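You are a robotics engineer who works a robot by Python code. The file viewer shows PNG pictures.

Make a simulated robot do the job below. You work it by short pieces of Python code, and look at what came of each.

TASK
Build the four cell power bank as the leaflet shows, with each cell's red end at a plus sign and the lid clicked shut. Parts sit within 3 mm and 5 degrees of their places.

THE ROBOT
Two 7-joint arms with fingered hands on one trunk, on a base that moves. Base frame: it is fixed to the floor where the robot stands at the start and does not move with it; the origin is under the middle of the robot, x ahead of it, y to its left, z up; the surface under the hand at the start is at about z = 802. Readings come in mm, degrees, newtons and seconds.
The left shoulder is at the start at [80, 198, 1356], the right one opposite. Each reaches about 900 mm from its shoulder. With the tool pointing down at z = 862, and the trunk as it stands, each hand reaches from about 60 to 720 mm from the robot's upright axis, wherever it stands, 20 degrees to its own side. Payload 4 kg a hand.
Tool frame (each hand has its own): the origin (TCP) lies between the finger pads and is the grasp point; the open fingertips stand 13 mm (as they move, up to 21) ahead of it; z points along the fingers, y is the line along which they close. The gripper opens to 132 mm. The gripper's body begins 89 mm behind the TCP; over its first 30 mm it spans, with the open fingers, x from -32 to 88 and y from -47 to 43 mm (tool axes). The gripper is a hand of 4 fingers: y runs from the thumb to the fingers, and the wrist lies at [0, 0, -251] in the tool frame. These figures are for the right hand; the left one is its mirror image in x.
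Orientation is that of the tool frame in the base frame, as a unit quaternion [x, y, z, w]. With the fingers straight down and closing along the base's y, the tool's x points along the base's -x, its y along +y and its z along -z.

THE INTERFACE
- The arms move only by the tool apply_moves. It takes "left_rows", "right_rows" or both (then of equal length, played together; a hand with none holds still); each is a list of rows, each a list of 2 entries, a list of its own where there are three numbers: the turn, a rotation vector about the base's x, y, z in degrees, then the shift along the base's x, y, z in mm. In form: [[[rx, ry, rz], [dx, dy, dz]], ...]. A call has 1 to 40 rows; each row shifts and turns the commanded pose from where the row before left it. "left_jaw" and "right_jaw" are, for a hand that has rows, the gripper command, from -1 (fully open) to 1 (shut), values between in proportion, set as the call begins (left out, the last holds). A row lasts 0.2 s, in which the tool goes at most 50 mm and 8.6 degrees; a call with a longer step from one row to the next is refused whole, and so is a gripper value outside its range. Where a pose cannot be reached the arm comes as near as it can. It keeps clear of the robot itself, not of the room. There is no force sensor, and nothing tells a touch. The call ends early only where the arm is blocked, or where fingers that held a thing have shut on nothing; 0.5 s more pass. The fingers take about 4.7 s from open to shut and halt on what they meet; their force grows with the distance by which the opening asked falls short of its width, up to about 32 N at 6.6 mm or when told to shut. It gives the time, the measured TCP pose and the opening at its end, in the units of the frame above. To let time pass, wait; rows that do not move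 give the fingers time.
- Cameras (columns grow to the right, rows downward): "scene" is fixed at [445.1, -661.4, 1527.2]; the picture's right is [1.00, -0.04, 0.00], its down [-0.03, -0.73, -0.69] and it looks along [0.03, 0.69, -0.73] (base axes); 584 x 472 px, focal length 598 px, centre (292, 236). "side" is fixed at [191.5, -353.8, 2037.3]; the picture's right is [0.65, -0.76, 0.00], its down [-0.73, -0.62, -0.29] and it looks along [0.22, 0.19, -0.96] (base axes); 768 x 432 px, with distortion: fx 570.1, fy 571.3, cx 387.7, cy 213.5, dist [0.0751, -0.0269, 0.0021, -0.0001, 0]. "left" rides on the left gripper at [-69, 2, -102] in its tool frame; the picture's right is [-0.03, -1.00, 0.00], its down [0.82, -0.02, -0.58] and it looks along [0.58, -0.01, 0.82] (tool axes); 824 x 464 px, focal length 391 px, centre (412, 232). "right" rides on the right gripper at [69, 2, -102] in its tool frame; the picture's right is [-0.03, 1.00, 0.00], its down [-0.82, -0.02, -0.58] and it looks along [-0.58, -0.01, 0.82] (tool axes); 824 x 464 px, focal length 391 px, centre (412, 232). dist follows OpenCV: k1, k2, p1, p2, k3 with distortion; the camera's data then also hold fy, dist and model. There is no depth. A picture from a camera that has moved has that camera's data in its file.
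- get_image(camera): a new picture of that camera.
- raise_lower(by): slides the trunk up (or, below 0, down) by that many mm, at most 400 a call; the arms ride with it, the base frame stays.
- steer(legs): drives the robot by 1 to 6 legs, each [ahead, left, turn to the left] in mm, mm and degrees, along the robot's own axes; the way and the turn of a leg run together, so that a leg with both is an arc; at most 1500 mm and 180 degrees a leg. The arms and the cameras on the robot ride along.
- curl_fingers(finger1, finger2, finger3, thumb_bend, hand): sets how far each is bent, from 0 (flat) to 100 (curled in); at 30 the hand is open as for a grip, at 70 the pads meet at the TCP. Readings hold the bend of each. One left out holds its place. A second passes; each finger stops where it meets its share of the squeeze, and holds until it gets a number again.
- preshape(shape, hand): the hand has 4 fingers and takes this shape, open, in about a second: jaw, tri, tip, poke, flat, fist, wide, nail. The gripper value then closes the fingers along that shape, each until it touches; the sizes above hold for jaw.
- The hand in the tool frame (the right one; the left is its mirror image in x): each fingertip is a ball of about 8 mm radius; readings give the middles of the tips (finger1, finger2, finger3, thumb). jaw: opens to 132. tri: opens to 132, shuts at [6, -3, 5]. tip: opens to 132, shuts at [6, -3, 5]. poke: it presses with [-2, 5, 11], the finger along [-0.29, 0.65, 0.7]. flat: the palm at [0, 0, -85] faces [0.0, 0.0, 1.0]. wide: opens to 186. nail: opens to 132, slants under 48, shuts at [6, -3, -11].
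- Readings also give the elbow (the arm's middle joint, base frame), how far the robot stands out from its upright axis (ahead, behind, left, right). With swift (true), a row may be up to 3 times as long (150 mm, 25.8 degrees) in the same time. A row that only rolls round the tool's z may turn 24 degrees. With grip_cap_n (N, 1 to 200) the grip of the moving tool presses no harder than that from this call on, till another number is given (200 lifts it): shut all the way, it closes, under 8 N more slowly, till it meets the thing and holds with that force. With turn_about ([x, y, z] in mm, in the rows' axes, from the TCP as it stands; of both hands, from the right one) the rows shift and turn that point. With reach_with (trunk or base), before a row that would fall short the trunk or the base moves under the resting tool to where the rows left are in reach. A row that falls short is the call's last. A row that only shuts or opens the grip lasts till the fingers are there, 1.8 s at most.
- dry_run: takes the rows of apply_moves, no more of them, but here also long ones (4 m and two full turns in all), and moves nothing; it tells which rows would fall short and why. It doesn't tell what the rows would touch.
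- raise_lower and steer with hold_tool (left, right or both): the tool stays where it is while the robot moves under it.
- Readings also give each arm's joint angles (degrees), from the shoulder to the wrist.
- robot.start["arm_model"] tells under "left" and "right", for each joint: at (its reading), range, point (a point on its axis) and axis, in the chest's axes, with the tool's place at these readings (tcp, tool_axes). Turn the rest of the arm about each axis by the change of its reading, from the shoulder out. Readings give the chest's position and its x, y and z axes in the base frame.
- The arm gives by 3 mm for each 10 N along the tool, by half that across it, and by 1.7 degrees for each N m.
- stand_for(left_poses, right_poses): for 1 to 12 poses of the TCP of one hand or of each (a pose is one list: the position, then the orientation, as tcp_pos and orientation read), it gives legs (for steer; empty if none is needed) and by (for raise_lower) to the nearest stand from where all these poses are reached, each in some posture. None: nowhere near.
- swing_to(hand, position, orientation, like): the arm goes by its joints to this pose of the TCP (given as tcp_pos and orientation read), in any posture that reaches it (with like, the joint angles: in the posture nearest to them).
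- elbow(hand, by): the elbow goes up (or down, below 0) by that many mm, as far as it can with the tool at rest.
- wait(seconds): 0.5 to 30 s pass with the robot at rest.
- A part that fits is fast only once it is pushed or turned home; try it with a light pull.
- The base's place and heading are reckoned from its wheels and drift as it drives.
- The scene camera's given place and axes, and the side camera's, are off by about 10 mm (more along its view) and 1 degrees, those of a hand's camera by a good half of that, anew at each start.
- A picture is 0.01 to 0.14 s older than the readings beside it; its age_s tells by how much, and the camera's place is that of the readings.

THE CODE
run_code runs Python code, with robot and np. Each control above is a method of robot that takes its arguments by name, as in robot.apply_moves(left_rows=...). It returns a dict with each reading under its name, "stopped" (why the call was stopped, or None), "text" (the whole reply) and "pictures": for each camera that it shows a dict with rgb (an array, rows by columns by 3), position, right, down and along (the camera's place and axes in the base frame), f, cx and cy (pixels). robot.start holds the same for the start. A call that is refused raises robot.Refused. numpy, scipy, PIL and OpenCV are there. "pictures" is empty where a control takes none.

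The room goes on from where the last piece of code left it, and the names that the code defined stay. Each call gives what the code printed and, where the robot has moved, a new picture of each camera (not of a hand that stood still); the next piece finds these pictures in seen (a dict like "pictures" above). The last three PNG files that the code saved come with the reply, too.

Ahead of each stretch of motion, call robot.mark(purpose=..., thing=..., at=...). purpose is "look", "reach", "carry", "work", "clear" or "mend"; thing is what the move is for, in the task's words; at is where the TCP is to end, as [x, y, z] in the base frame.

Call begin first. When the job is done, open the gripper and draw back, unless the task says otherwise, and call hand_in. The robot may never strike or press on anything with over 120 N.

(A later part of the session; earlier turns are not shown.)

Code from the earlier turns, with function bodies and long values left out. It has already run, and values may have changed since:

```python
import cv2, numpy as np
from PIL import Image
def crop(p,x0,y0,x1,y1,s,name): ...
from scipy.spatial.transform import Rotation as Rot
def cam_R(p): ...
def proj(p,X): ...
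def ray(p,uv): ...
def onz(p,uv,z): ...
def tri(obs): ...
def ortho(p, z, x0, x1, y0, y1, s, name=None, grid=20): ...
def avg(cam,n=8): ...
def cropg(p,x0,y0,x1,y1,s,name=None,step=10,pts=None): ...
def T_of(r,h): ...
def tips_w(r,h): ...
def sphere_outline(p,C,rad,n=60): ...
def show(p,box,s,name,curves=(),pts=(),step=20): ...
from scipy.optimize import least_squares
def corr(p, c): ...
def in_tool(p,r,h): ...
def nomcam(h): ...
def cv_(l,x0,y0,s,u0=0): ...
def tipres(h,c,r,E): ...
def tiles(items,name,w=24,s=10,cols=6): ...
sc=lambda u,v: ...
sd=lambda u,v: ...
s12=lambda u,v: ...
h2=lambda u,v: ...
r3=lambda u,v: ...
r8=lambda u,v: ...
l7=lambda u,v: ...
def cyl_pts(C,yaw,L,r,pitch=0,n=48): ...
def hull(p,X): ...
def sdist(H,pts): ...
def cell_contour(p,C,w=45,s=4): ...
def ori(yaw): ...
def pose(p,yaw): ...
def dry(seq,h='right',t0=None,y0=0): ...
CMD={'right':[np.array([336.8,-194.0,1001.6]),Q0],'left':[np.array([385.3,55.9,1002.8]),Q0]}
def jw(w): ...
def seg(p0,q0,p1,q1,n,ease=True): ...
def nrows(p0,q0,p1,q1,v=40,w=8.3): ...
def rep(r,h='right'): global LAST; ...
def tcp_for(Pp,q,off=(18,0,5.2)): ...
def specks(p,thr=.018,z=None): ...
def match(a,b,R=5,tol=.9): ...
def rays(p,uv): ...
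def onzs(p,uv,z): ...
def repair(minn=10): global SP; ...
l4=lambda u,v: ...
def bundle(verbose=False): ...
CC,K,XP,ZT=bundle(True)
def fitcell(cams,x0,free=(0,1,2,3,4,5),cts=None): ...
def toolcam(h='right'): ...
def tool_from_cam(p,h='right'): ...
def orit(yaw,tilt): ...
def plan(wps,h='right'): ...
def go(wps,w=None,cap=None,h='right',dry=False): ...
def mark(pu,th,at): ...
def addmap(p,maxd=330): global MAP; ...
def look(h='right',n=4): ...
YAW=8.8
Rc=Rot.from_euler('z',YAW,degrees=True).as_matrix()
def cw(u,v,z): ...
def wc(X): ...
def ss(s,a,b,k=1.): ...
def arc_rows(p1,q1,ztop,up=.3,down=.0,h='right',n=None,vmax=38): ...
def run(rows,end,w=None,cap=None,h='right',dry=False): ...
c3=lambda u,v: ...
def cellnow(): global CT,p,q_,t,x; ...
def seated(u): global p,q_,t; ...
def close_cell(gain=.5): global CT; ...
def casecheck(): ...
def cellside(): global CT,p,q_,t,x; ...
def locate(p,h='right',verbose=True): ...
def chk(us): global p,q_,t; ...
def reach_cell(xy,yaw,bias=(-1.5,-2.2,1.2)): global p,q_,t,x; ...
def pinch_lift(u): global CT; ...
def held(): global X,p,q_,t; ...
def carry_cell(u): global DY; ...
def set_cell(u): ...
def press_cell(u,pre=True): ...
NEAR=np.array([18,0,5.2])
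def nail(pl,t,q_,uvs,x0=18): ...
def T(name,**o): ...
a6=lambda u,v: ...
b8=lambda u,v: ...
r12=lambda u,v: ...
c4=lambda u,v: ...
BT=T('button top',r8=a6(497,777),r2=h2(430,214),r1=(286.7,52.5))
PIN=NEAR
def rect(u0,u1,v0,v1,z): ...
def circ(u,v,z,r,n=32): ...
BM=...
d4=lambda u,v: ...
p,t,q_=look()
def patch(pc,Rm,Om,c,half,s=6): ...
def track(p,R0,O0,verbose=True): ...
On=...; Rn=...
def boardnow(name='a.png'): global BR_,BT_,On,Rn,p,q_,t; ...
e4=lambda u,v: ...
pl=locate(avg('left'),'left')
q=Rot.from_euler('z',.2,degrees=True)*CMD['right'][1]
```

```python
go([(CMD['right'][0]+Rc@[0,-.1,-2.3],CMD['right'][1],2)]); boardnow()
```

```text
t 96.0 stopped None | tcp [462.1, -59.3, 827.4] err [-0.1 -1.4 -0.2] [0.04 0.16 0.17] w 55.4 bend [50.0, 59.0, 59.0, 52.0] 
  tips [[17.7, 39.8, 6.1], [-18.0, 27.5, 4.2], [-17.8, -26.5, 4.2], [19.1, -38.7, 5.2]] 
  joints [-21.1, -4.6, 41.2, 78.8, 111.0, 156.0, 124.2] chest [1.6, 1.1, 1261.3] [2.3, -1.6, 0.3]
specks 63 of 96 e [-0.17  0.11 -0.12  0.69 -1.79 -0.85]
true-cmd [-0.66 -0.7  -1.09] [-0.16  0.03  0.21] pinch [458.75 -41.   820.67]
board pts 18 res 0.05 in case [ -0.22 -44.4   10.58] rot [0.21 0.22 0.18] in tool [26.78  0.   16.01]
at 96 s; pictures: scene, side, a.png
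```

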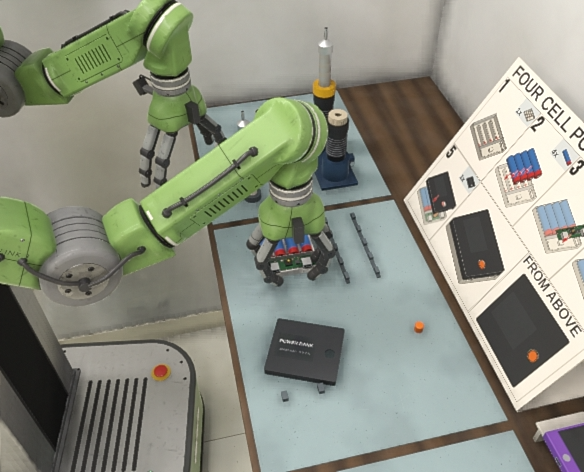

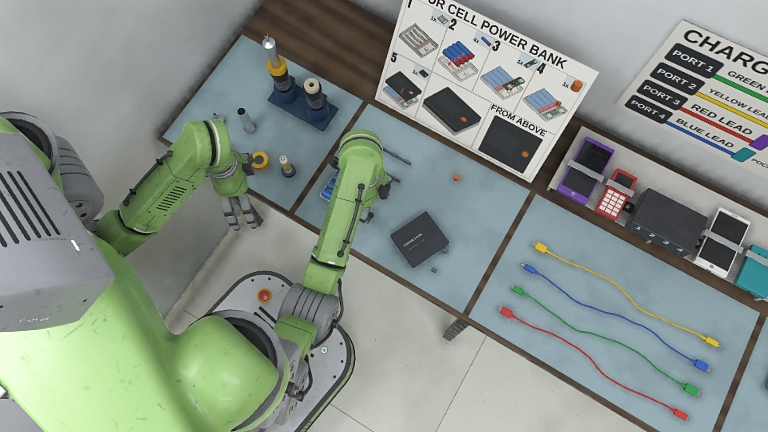

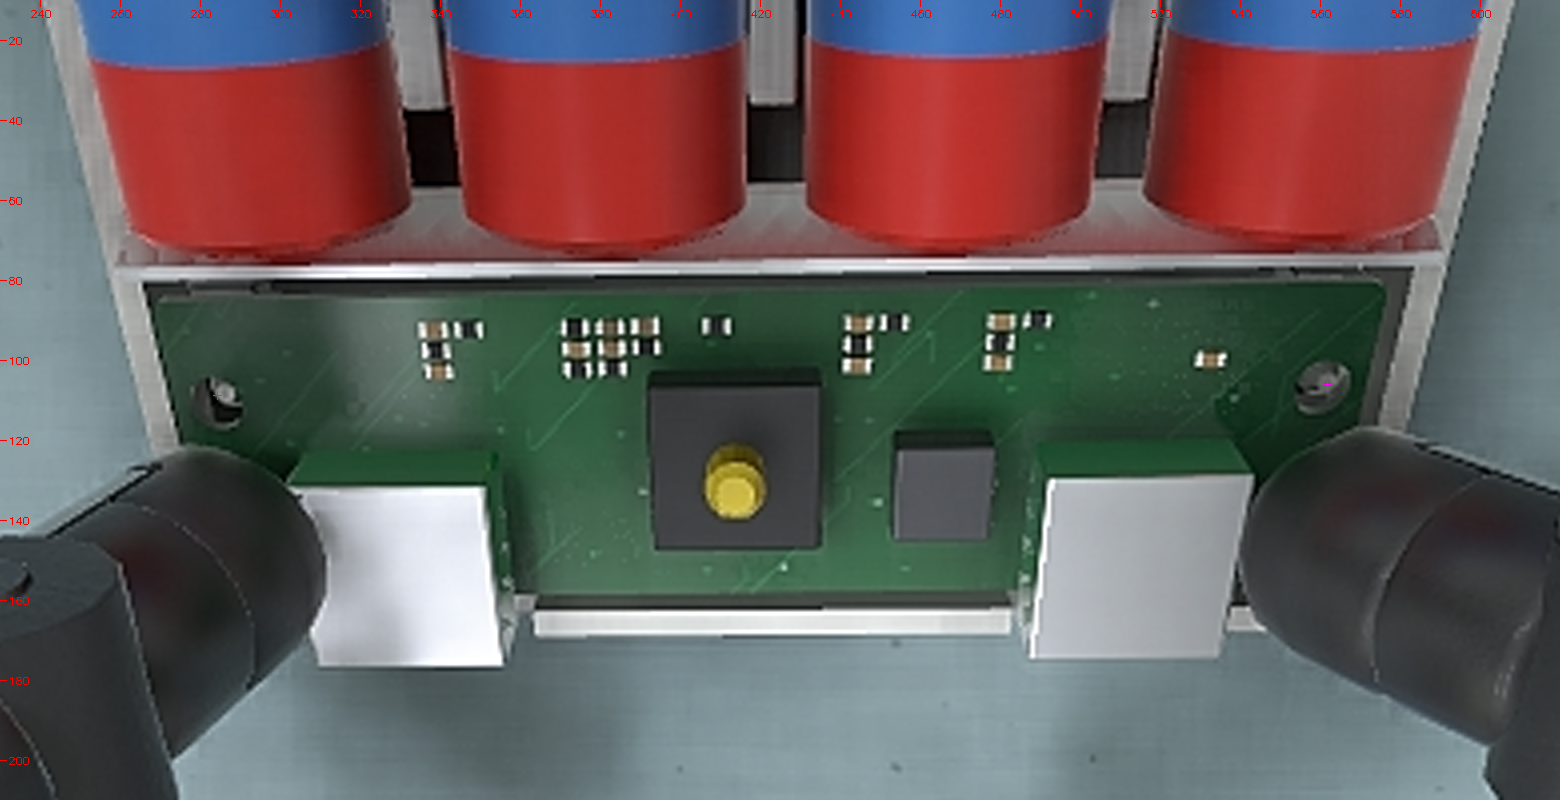

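```python
mark('clear','board',CMD['right'][0]+[0,0,1])
go([(CMD['right'][0]+[0,0,.8],CMD['right'][1],1),(CMD['right'][0]+[0,0,.8],CMD['right'][1],2)],w=71)
p,t,q_=look(); Rn,On=track(p,Rc,cw(.3,-44.2,7.2))
cropg(p,230,10,620,210,4,'a.png',20);
```

```text
t 97.6 stopped None | tcp [460.3, -57.9, 827.9] err [-1.9 -0.  -0.5] [0.04 0.16 0.17] w 71.5 bend [47.0, 49.0, 49.0, 48.0] 
  tips [[17.5, 45.4, 5.2], [-18.2, 42.9, 4.8], [-18.1, -43.9, 5.1], [18.8, -43.7, 6.2]] 
  joints [-21.3, -4.7, 41.4, 78.8, 110.8, 156.2, 124.2] chest [1.6, 1.1, 1261.2] [2.3, -1.6, 0.3]
specks 87 of 123 e [-0.21  0.05 -0.03 -0.09 -1.84  1.62]
true-cmd [-1.21  0.   -1.71] [-0.14 -0.03  0.22] pinch [458.21 -40.29 820.85]
board pts 11 res 0.08 in case [  0.56 -44.29   6.46] rot [0.29 0.11 0.02] in tool [26.25  1.2  20.35]
at 98 s; pictures: scene, right, side, a.png
```

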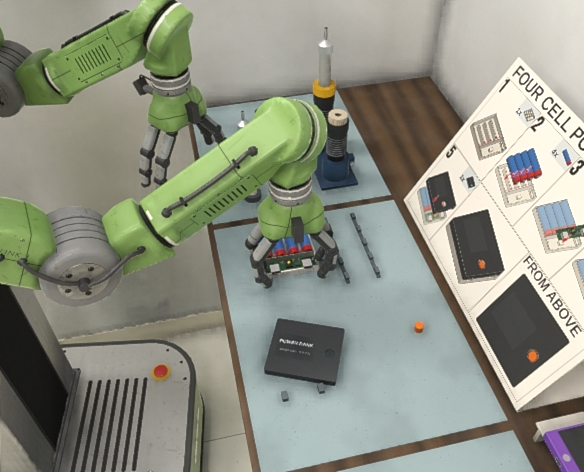

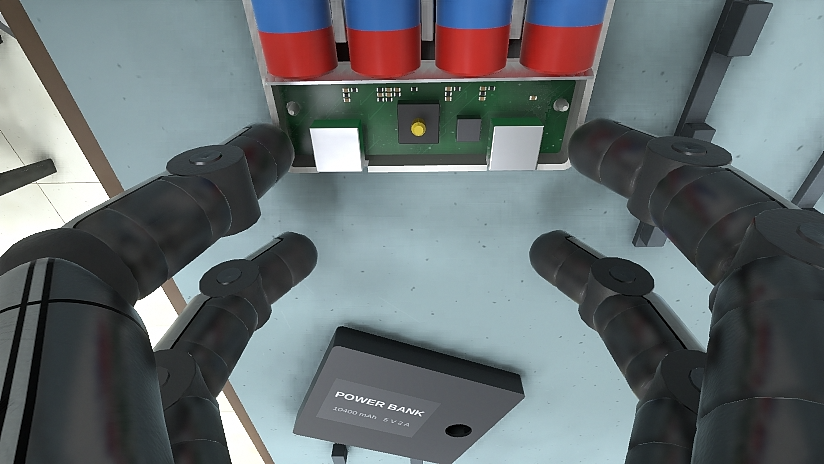

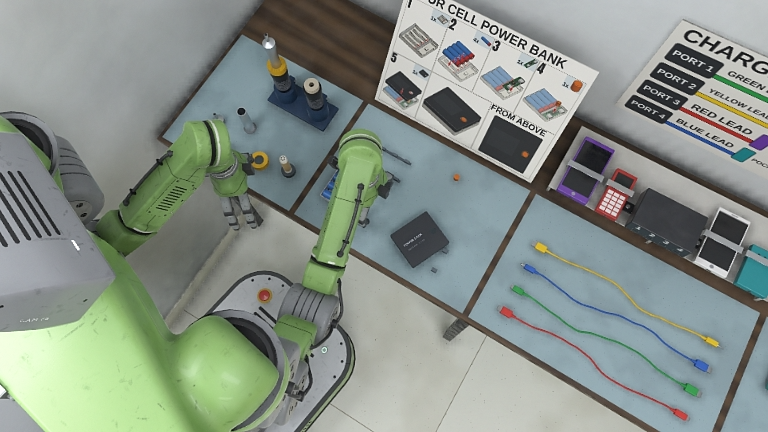

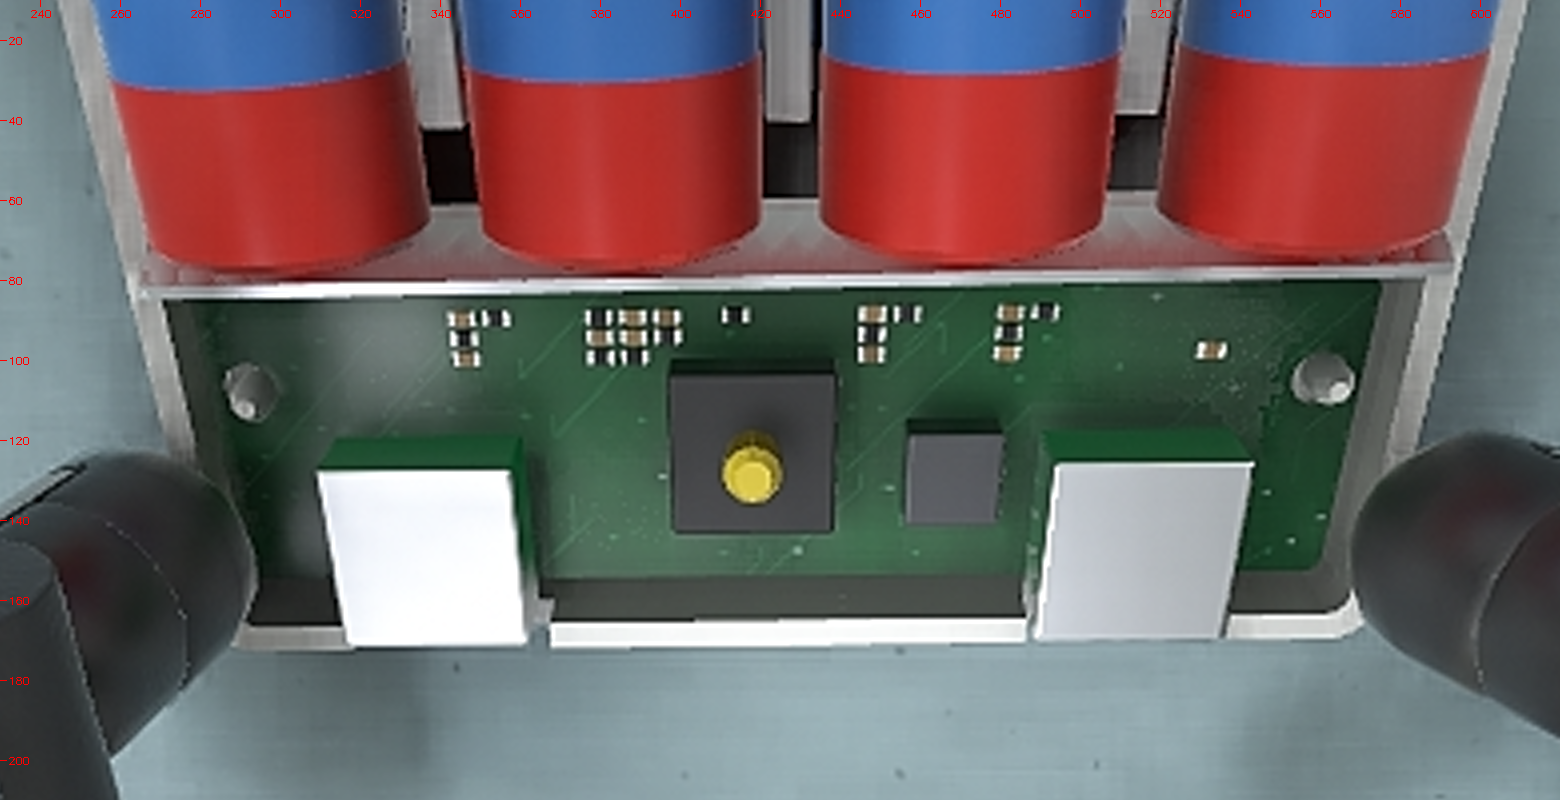

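```python
K['r17']=p
PL=On+Rn@[-2.03,-4.25,7.65]; print('plunger top',wc(PL),wc(onz(p,e4(752,476),PL[2])))
q=orit(YAW-90,2); pg=tcp_for([BT[0],BT[1],ZT+14],q,NEAR)
mark('reach','button',pg-[0,0,3])
r=run(*arc_rows(pg-[-.3,-.8,-.8],q,ZT+48,up=.3,down=.35),w=26)
def vcyl(C,r,h,ax=(0,0),n=40,bev=.5):
    Rm=Rot.from_rotvec(np.radians([ax[0],ax[1],0])).as_matrix()
    return np.vstack([circ(0,0,0,r-bev,n),circ(0,0,-bev,r,n),circ(0,0,-h,r,n)])@Rm.T+C
def orange(p,C,s=4):
    uv=proj(p,C); R=int(16*p['f']/np.linalg.norm(C-p['position'])); x0,y0=int(uv[0]-R),int(uv[1]-R)
    c=cropg(p,x0,y0,x0+2*R,y0+2*R,s,None,0).astype(float)+1
    m=((c[...,0]-c[...,2])/c[...,0]>.35)&(c[...,0]>55)&(c[...,1]/c[...,0]>.33)&(c[...,1]/c[...,0]<.75)&(c[...,1]>1.15*c[...,2])
    m=cv2.morphologyEx(m.astype(np.uint8),cv2.MORPH_OPEN,np.ones((7,7)))
    cs,_=cv2.findContours(m,cv2.RETR_EXTERNAL,cv2.CHAIN_APPROX_NONE); cs=max(cs,key=cv2.contourArea)
    return cs.reshape(-1,2)[::4]/s+[x0,y0]
def fitbtn(cams,x0,free):
    x0=np.array(x0,float); free=list(free); ct=[orange(p,x0[:3]) for p in cams]
    def full(y): x=x0.copy(); x[free]=y; return x
    def f(y):
        x=full(y); return np.concatenate([sdist(hull(p,vcyl(x[:3],x[3],x[4],x[5:7])),c) for p,c in zip(cams,ct)])
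    s=least_squares(f,x0[free],loss='cauchy',f_scale=.4,jac=lambda x:np.array([(f(x+d)-f(x-d))/.1 for d in np.eye(len(free))*.05]).T)
    print('btn',full(s.x).round(2),np.median(np.abs(s.fun)).round(2)); return full(s.x)
if r:
    p,t,q_=look()
    xb=fitbtn([p,K['r8'],K['r2']],[*BT,6,12,0,0],range(5))
    xb=fitbtn([p],xb,(0,1))
    print('btn-pinch',((xb[:3]-t-q_.apply(PIN))@Rc).round(2))
    show(p,(320,60,530,200),5,'a.png',[hull(p,vcyl(xb[:3],xb[3],xb[4]))])
```

```text
plunger top [ -1.45288518 -48.57556092  14.09435738] [ -1.51006937 -48.31726837  14.09435738]
rows 12
t 100.7 stopped None | tcp [640.8, -186.2, 821.3] err [-1.9  0.1  1.7] [0.04 0.16 0.28] w 25.5 bend [62.0, 63.0, 62.0, 63.0] 
  tips [[18.0, 20.4, 5.8], [-18.1, 21.0, 5.2], [-17.8, -21.4, 5.8], [18.7, -20.7, 6.2]] 
  joints [-1.9, 37.0, 12.9, 51.5, 133.5, 126.2, 127.9] chest [3.4, 0.4, 1262.7] [2.3, -1.6, 0.3]
specks 80 of 143 e [-0.19  0.09  0.02  1.61 -0.22  1.45]
true-cmd [-0.48 -1.08 -0.79] [-0.08 -0.07  0.29] pinch [ 639.46 -169.85  812.92]
btn [ 640.34 -169.48  811.2     6.31   12.11    0.      0.  ] 0.31
btn [ 640.37 -169.51  811.2     6.31   12.11    0.      0.  ] 0.48
btn-pinch [ 0.94  0.19 -1.72]
at 101 s; pictures: scene, right, side, a.png
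```

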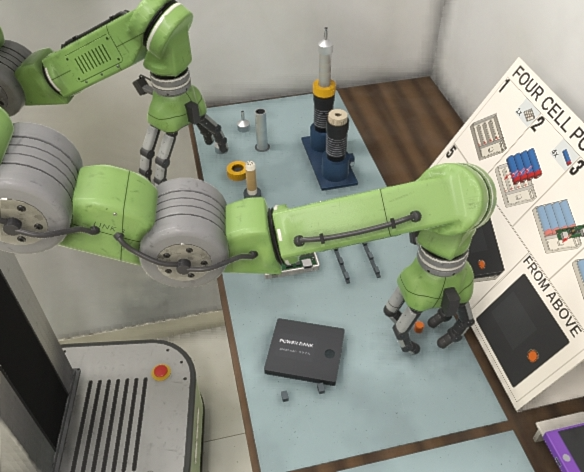

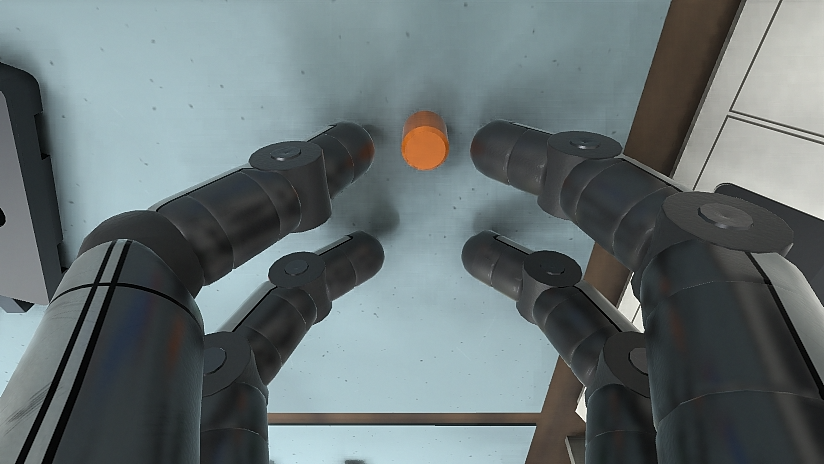

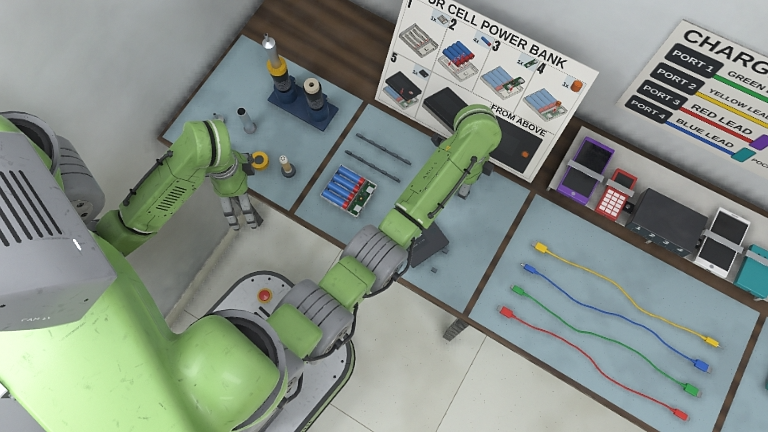

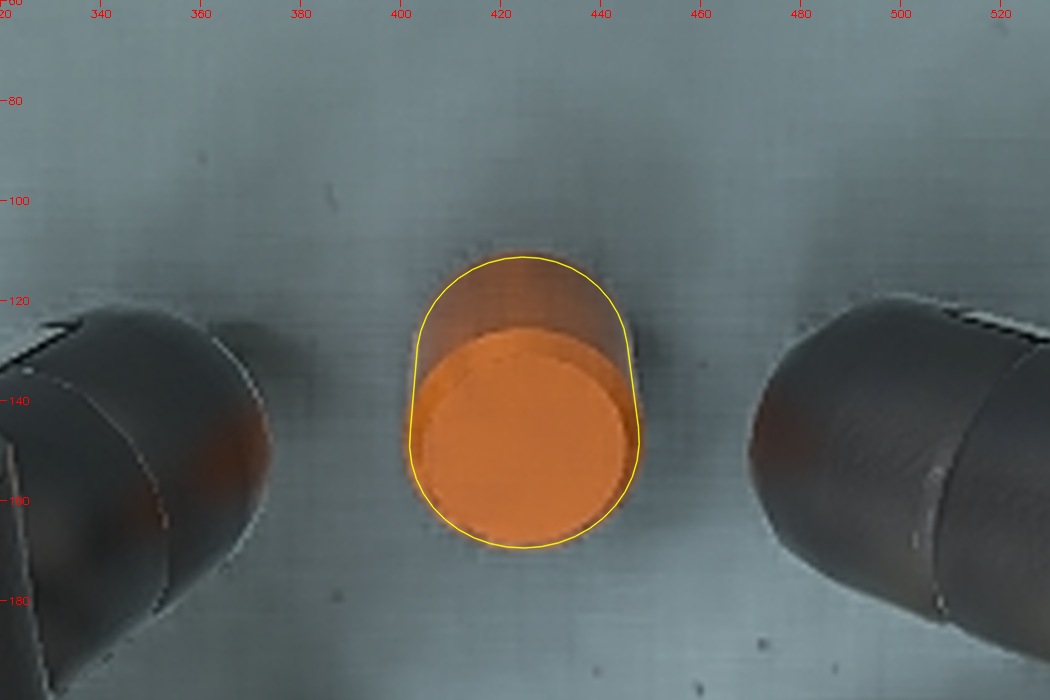

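```python
K['r18']=p; addmap(p,200)
q=CMD['right'][1]; p1=CMD['right'][0]+Rc@[.8,0,-4.3]
go([(p1,q,2)]); p,t,q_=look(); e=(xb[:3]-t-q_.apply(PIN))@Rc; print('btn-pinch',e.round(2))
if abs(e[1])<1.1 and e[2]>.5:
    go([(p1,q,5)],w=0,cap=5)
    p,t,q_=look(); xb2=fitbtn([p],xb,(0,1)); print('btn-pinch',((xb2[:3]-t-q_.apply(PIN))@Rc).round(2))
show(p,(320,60,530,200),5,'a.png',[hull(p,vcyl(xb[:3],6.5,xb[4],bev=.8))]);
```

```text
t 101.5 stopped None | tcp [642.9, -187.2, 817.7] err [-0.6 -1.   2.4] [0.04 0.16 0.37] w 25.6 bend [62.0, 63.0, 62.0, 63.0] 
  tips [[18.0, 20.4, 5.8], [-18.1, 21.0, 5.2], [-17.8, -21.4, 5.8], [18.3, -20.5, 4.9]] 
  joints [-1.9, 37.2, 12.4, 51.3, 134.0, 125.5, 128.4] chest [3.1, 0.4, 1262.8] [2.3, -1.6, 0.3]
specks 103 of 139 e [-0.2   0.17  0.03  1.19 -0.71  0.52]
true-cmd [-0.98 -0.97  1.12] [-0.06 -0.08  0.32] pinch [ 639.74 -169.61  810.54]
btn-pinch [0.63 0.   0.66]
t 104.1 stopped None | tcp [642.8, -187.1, 817.4] err [-0.7 -0.9  2.1] [0.2  0.18 0.37] w 4.1 bend [66.0, 70.0, 71.0, 68.0] 
  tips [[18.0, 13.7, 5.2], [-17.9, 7.2, 5.6], [-17.3, -3.5, 4.9], [18.8, -9.6, 4.4]] 
  joints [-1.9, 37.3, 12.4, 51.2, 134.0, 125.4, 128.4] chest [3.1, 0.4, 1262.7] [2.3, -1.6, 0.3]
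specks 80 of 118 e [-0.19  0.16  0.01  1.15 -0.7   0.55]
true-cmd [-1.19 -0.84  0.75] [-0.03 -0.03  0.33] pinch [ 639.53 -169.48  810.19]
btn [ 641.48 -169.63  811.2     6.31   12.11    0.      0.  ] 0.63
btn-pinch [ 1.9  -0.45  1.01]
at 104 s; pictures: scene, right, side, a.png
```

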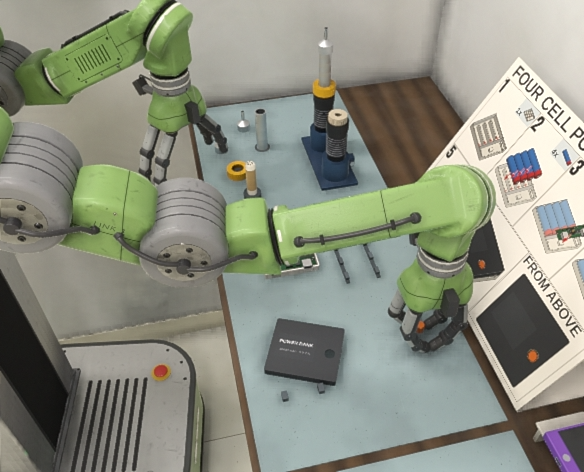

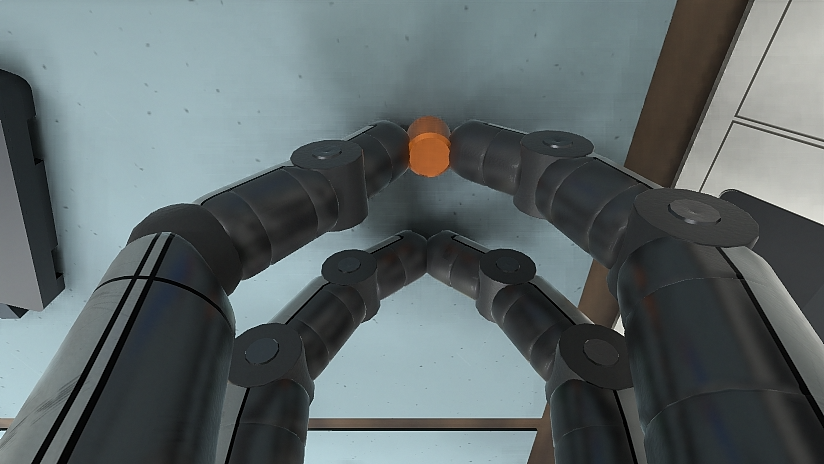

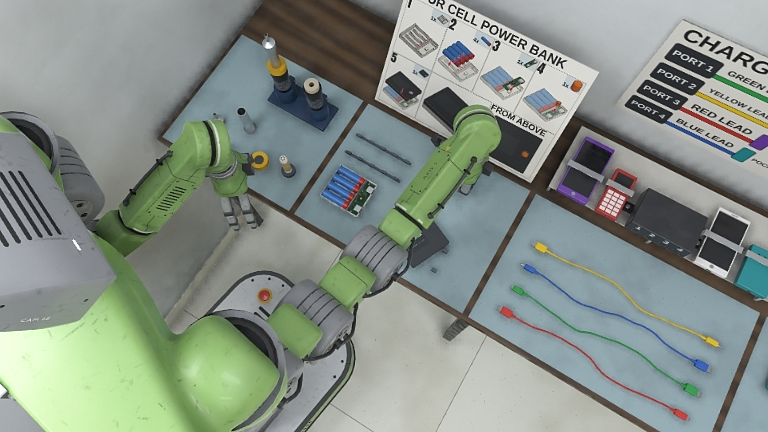

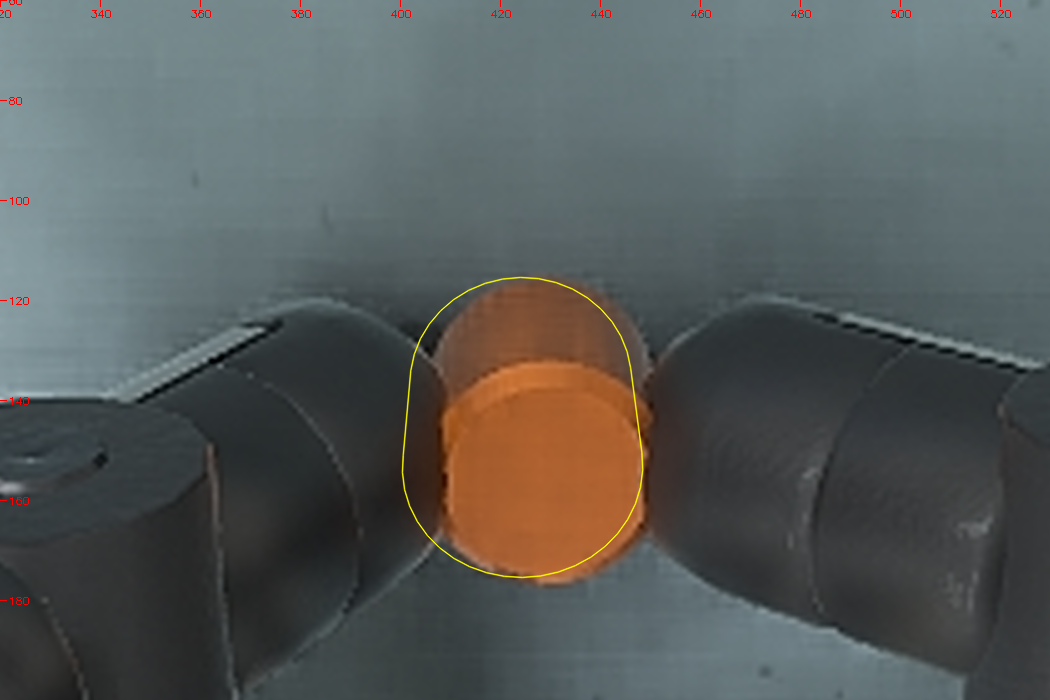

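```python
K['r19']=p
mark('carry','button',tcp_for(cw(-1.5,-48.4,22),q,NEAR))
go([(CMD['right'][0]+[0,0,16],CMD['right'][1],2)])
p,t,q_=look()
a=cropg(K['r19'],380,95,480,195,7);b=cropg(p,380,95,480,195,7);Image.fromarray(np.hstack([a,b])).save('a.png')
```

```text
t 105.0 stopped None | tcp [642.5, -187.3, 832.9] err [-1.  -1.1  1.6] [0.04 0.16 0.28] w 4.1 bend [66.0, 70.0, 71.0, 68.0] 
  tips [[18.0, 13.7, 5.2], [-17.9, 7.2, 5.6], [-17.3, -3.5, 4.9], [18.8, -9.6, 4.4]] 
  joints [-1.9, 37.6, 12.6, 54.4, 130.1, 131.5, 124.5] chest [1.8, 0.7, 1257.0] [2.3, -1.6, 0.3]
specks 79 of 125 e [-0.06  0.17  0.04  1.14  0.14  0.61]
true-cmd [-1.01 -0.78  0.63] [-0.09 -0.1   0.3 ] pinch [ 639.73 -169.43  826.04]
at 105 s; pictures: scene, right, side, a.png
```

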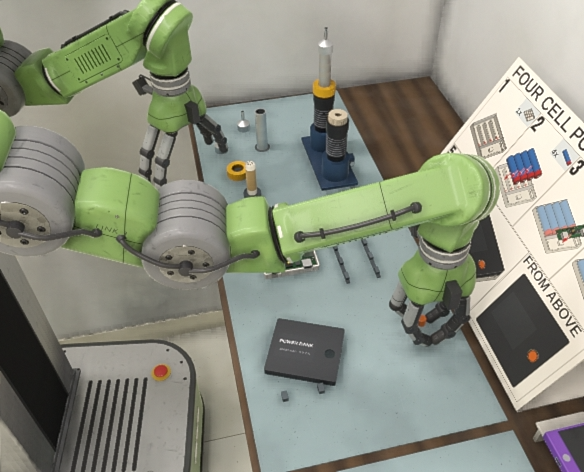

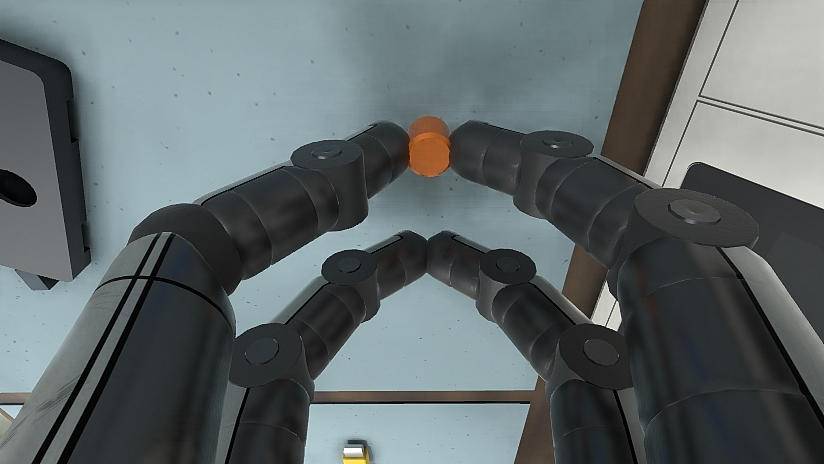

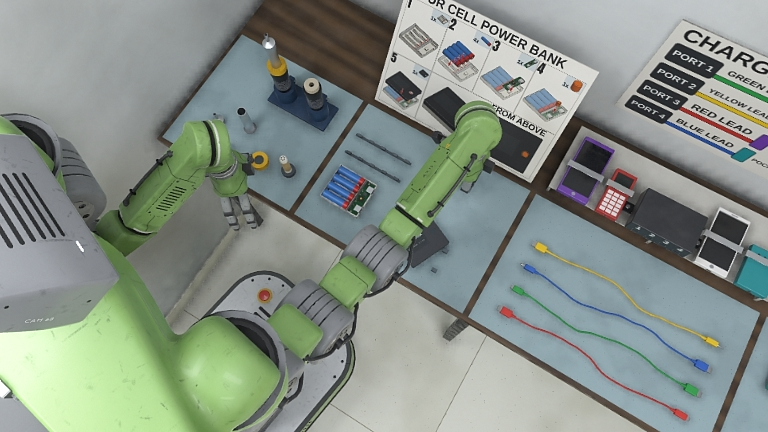

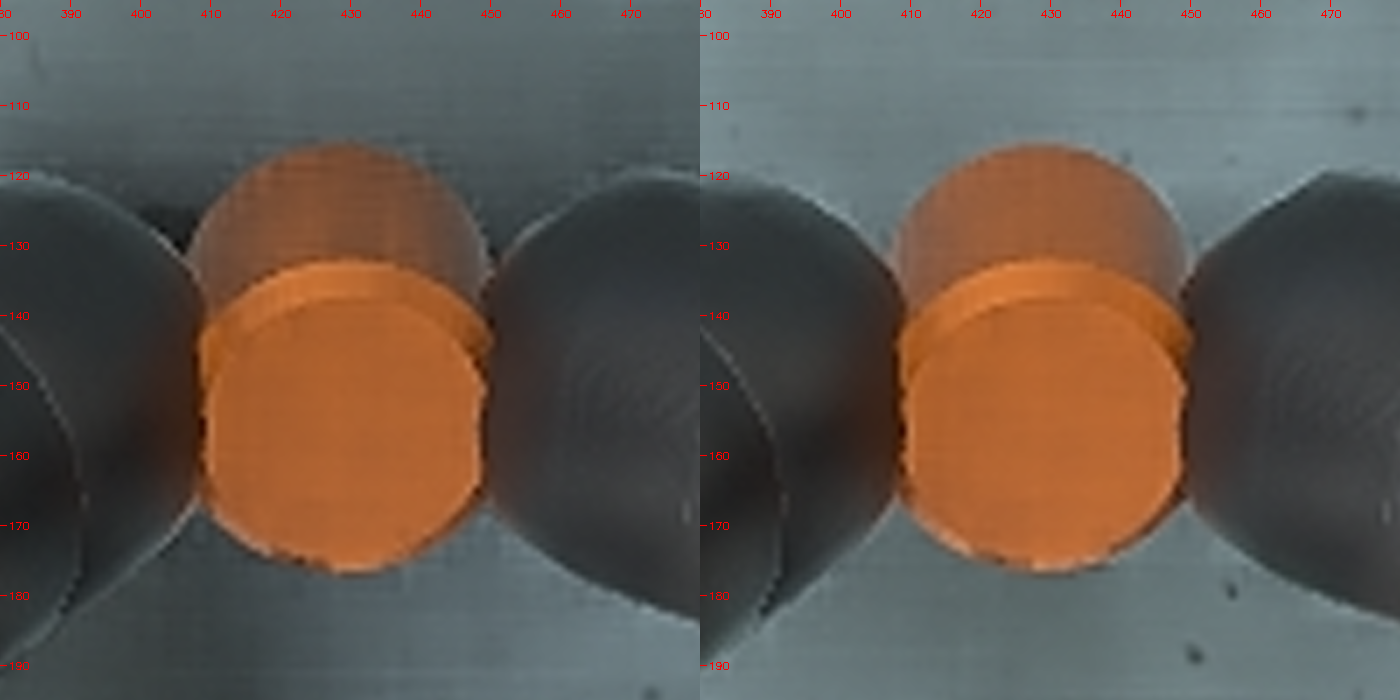

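```python
f7=lambda u,v:(380+u/7,95+v/7)
def fitcirc(p,uvs,z):
    W=np.array([onz(p,uv,z) for uv in uvs]); s=least_squares(lambda a:np.linalg.norm(W[:,:2]-a[:2],axis=1)-a[2],[*W[:,:2].mean(0),6]); return np.r_[s.x[:2],z],s.x[2]
cb,rb=fitcirc(K['r19'],[f7(*a) for a in((338,142),(250,172),(200,228),(430,173),(478,230),(188,265),(490,268))],ZT+.1)
ct,rt=fitcirc(K['r19'],[f7(*a) for a in((343,259),(250,288),(205,333),(440,289),(488,333),(345,576))],ZT+11.5)
print(cb,rb,ct,rt)
t19,q19=tool_from_cam(K['r19']); BB=q19.inv().apply(cb-t19); print(BB)
q=CMD['right'][1]; ph=tcp_for(cw(-1.5,-48.4,18),q,BB)-[-1.2,-.3,-1.3]
mark('carry','button',ph-[0,0,7])
r=run(*arc_rows(ph,q,ZT+44,up=.25,down=.35,vmax=28))
def btnnow():
    global p,t,q_,e
    p,t,q_=look(); a,b=track(p,Rn,On,False)
    PLn=PL if a is None else b+a@[-2.05,-4.15,7.65]
    e=wc(t+q_.apply(BB))-wc(PLn); print('plunger',wc(PLn).round(2),'button bottom - plunger top',e.round(2))
    show(p,(340,60,510,200),6,'a.png',[proj(p,circ(0,0,0,rb)+t+q_.apply(BB))])
if r: btnnow()
```

```text
[ 641.57463518 -169.26685197  799.0461195 ] 6.383821805528096 [ 641.68918677 -169.74742421  810.4461195 ] 6.627132056724343
[18.27864072  2.04520912 16.33983677]
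rows 15
t 108.5 stopped None | tcp [456.9, -54.6, 837.3] err [-1.7 -0.2  2.1] [0.04 0.16 0.37] w 4.1 bend [66.0, 70.0, 71.0, 68.0] 
  tips [[18.0, 13.7, 5.2], [-17.9, 7.2, 5.6], [-17.3, -3.5, 4.9], [18.8, -9.6, 4.4]] 
  joints [-22.0, -5.0, 42.9, 79.6, 104.2, 163.4, 118.2] chest [0.8, -0.2, 1256.9] [2.3, -1.6, 0.3]
specks 55 of 103 e [-0.24  0.07  0.03  1.12 -0.04  0.64]
true-cmd [-0.83 -0.22  0.44] [-0.2  -0.01  0.34] pinch [454.99 -37.06 829.77]
lost 5
plunger [ -1.45 -48.58  14.09] button bottom - plunger top [0.22 0.15 5.58]
at 108 s; pictures: scene, right, side, a.png
```

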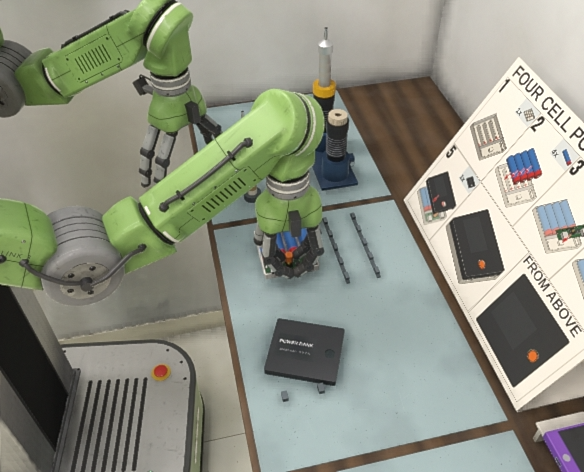

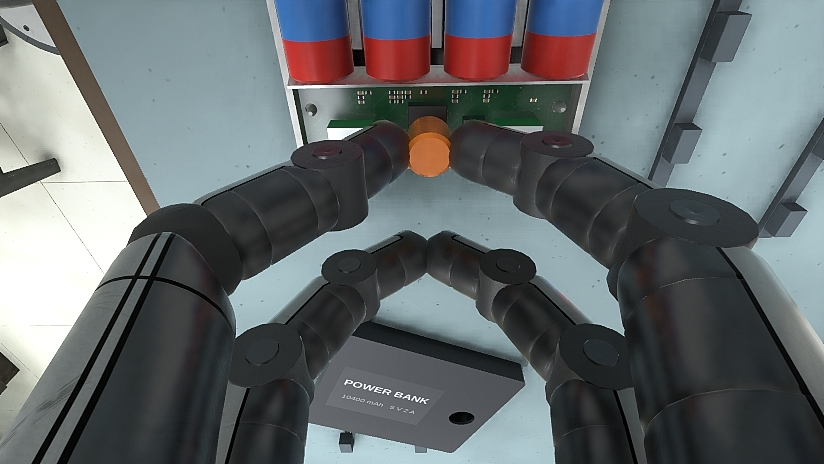

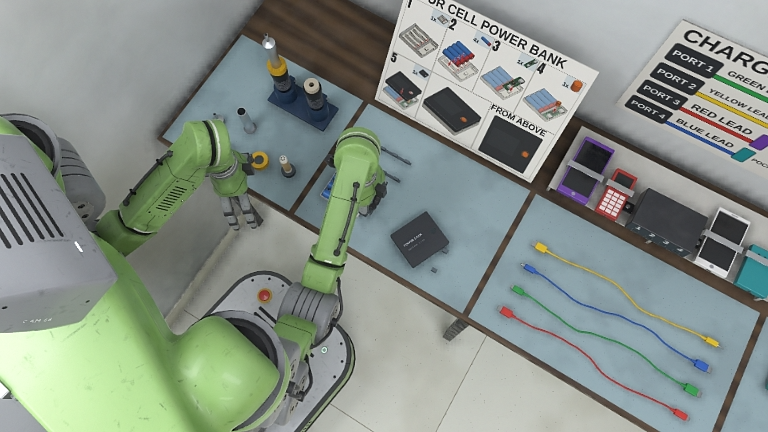

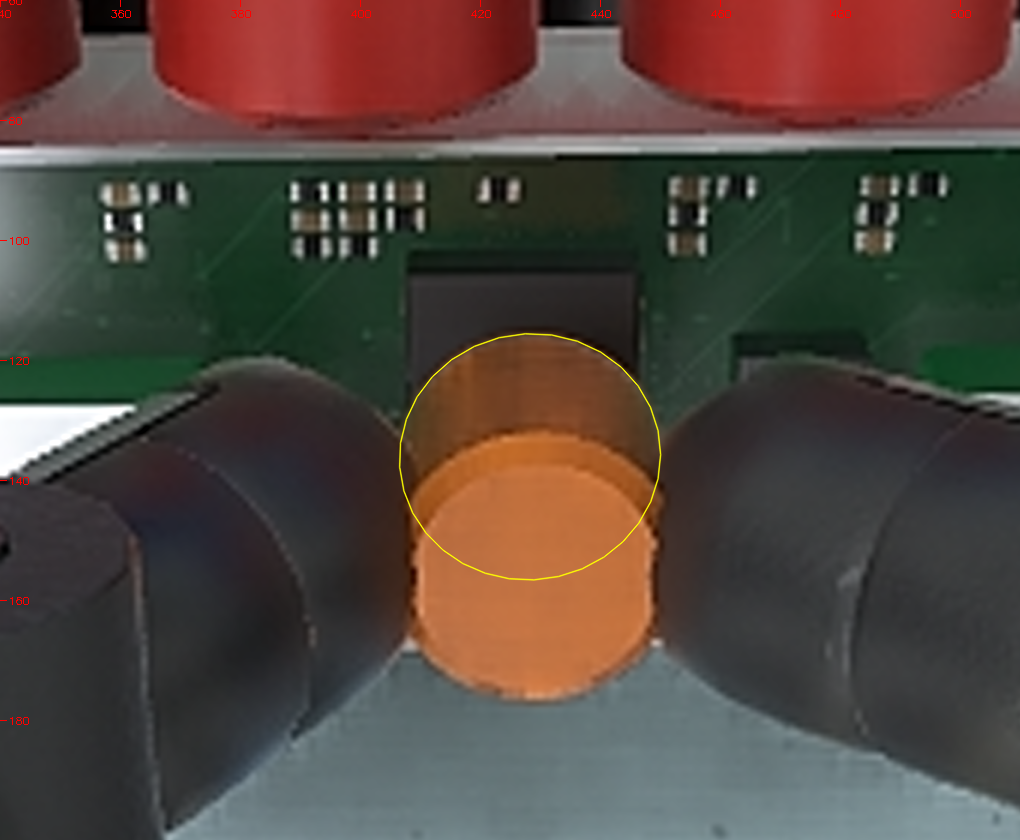

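```python
g6=lambda u,v:(340+u/6,60+v/6)
print([wc(onz(p,g6(*a),On[2]+3.72)).round(2) for a in((408,273),(638,269))],[wc(onz(K['r17'],e4(*a),On[2]+3.72)).round(2) for a in((669,375),(836,372),(674,533),(834,531))])
PL=cw(-1.48,-48.45,14.1)
go([(CMD['right'][0]+Rc@[-.4,.1,-4.8],CMD['right'][1],3)]); btnnow()
```

```text
[array([ -7.29, -42.45,  10.18]), array([  4.35, -42.36,  10.18])] [array([ -7.31, -42.47,  10.18]), array([  4.38, -42.38,  10.18]), array([ -7.39, -54.34,  10.18]), array([  4.55, -54.28,  10.18])]
t 109.5 stopped None | tcp [457.4, -53.8, 830.9] err [-0.8  0.6  0.5] [0.04 0.16 0.37] w 4.1 bend [66.0, 70.0, 71.0, 68.0] 
  tips [[18.0, 13.7, 5.2], [-17.9, 7.2, 5.6], [-17.3, -3.5, 4.9], [18.8, -9.6, 4.4]] 
  joints [-21.9, -5.3, 42.4, 78.9, 109.1, 158.1, 123.1] chest [0.6, 0.7, 1260.8] [2.3, -1.6, 0.3]
specks 51 of 100 e [-0.23  0.08 -0.09  0.76 -1.83  1.08]
true-cmd [-1.2   0.18 -1.18] [-0.22  0.1   0.3 ] pinch [454.21 -36.62 823.35]
lost 5
plunger [ -1.48 -48.45  14.1 ] button bottom - plunger top [-0.48  0.57 -0.84]
at 110 s; pictures: scene, right, side, a.png
```

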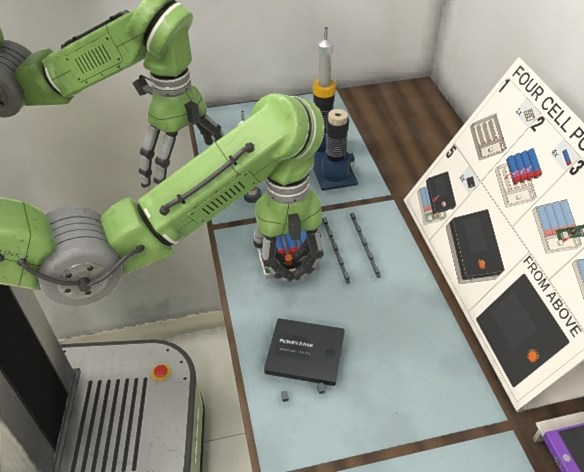

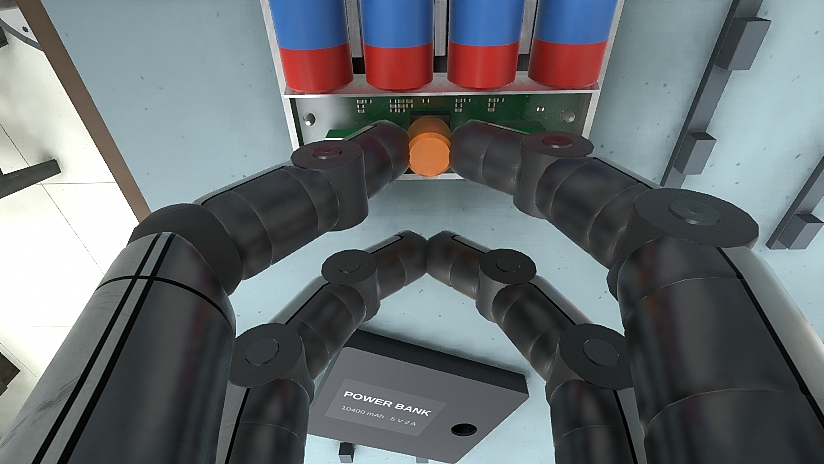

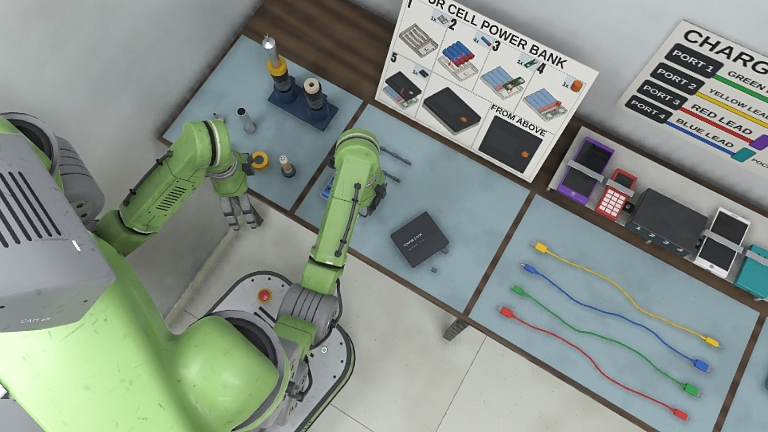

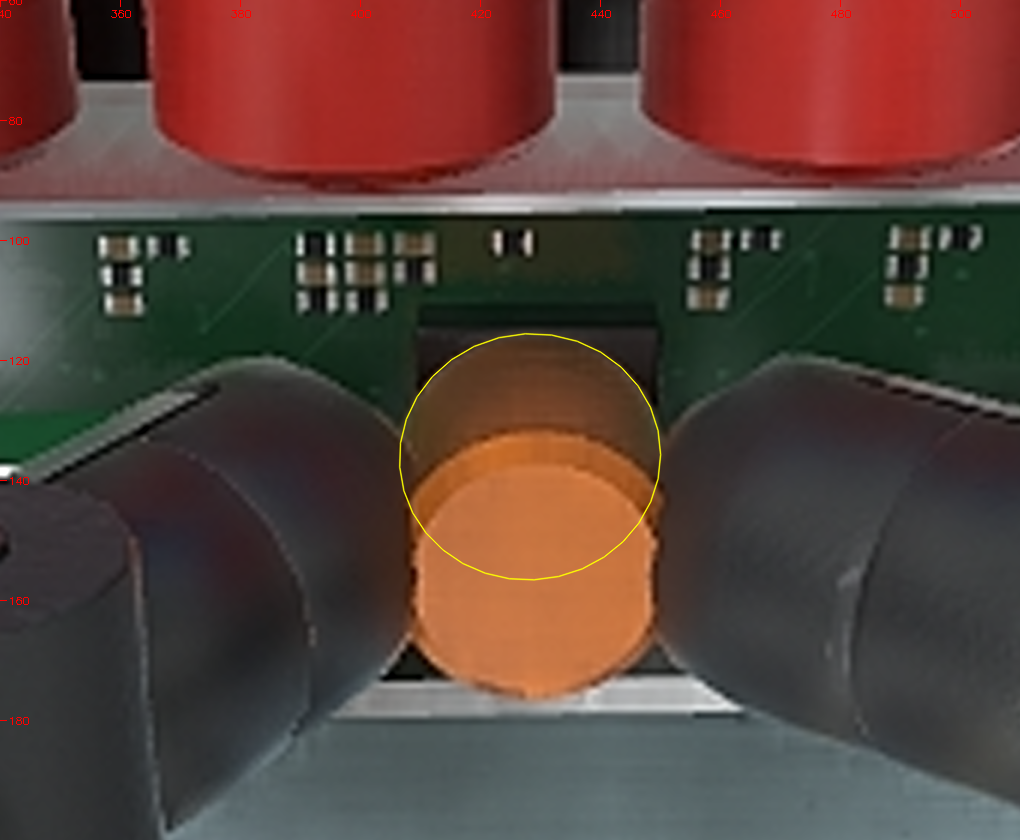

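```python
q=CMD['right'][1]; p0=CMD['right'][0]
mark('work','button',p0+Rc@[.4,-.45,-4])
go([(p0+Rc@[.4,-.45,-.8],q,1),(p0+Rc@[.4,-.45,-4],q,3)]); btnnow()
pl=locate(avg('left'),'left')
show(pl,(320,390,460,464),8,'b.png',[hull(pl,vcyl(t+q_.apply(BB)+[0,0,12.2],6.5,12.2,bev=.8))]);
```

```text
t 110.5 stopped None | tcp [458.0, -56.1, 827.5] err [-0.7 -1.4  1.1] [0.05 0.   0.28] w 4.1 bend [67.0, 70.0, 71.0, 68.0] 
  tips [[18.0, 13.7, 5.2], [-17.9, 7.2, 5.6], [-17.3, -3.5, 4.9], [18.8, -9.6, 4.4]] 
  joints [-21.8, -4.9, 41.1, 79.6, 109.9, 157.3, 123.8] chest [0.4, 0.7, 1260.7] [2.3, -1.6, 0.3]
specks 49 of 93 e [-0.28  0.08 -0.08  0.9  -0.73  0.49]
true-cmd [-1.31  0.57  1.21] [-0.18 -0.02  0.32] pinch [454.57 -36.61 821.75]
lost 5
plunger [ -1.48 -48.45  14.1 ] button bottom - plunger top [-0.1   0.53 -2.44]
specks 61 of 70 e [ 0.03 -0.1   0.05 -0.33 -0.36 -0.53]
at 110 s; pictures: scene, side, a.png, b.png
```

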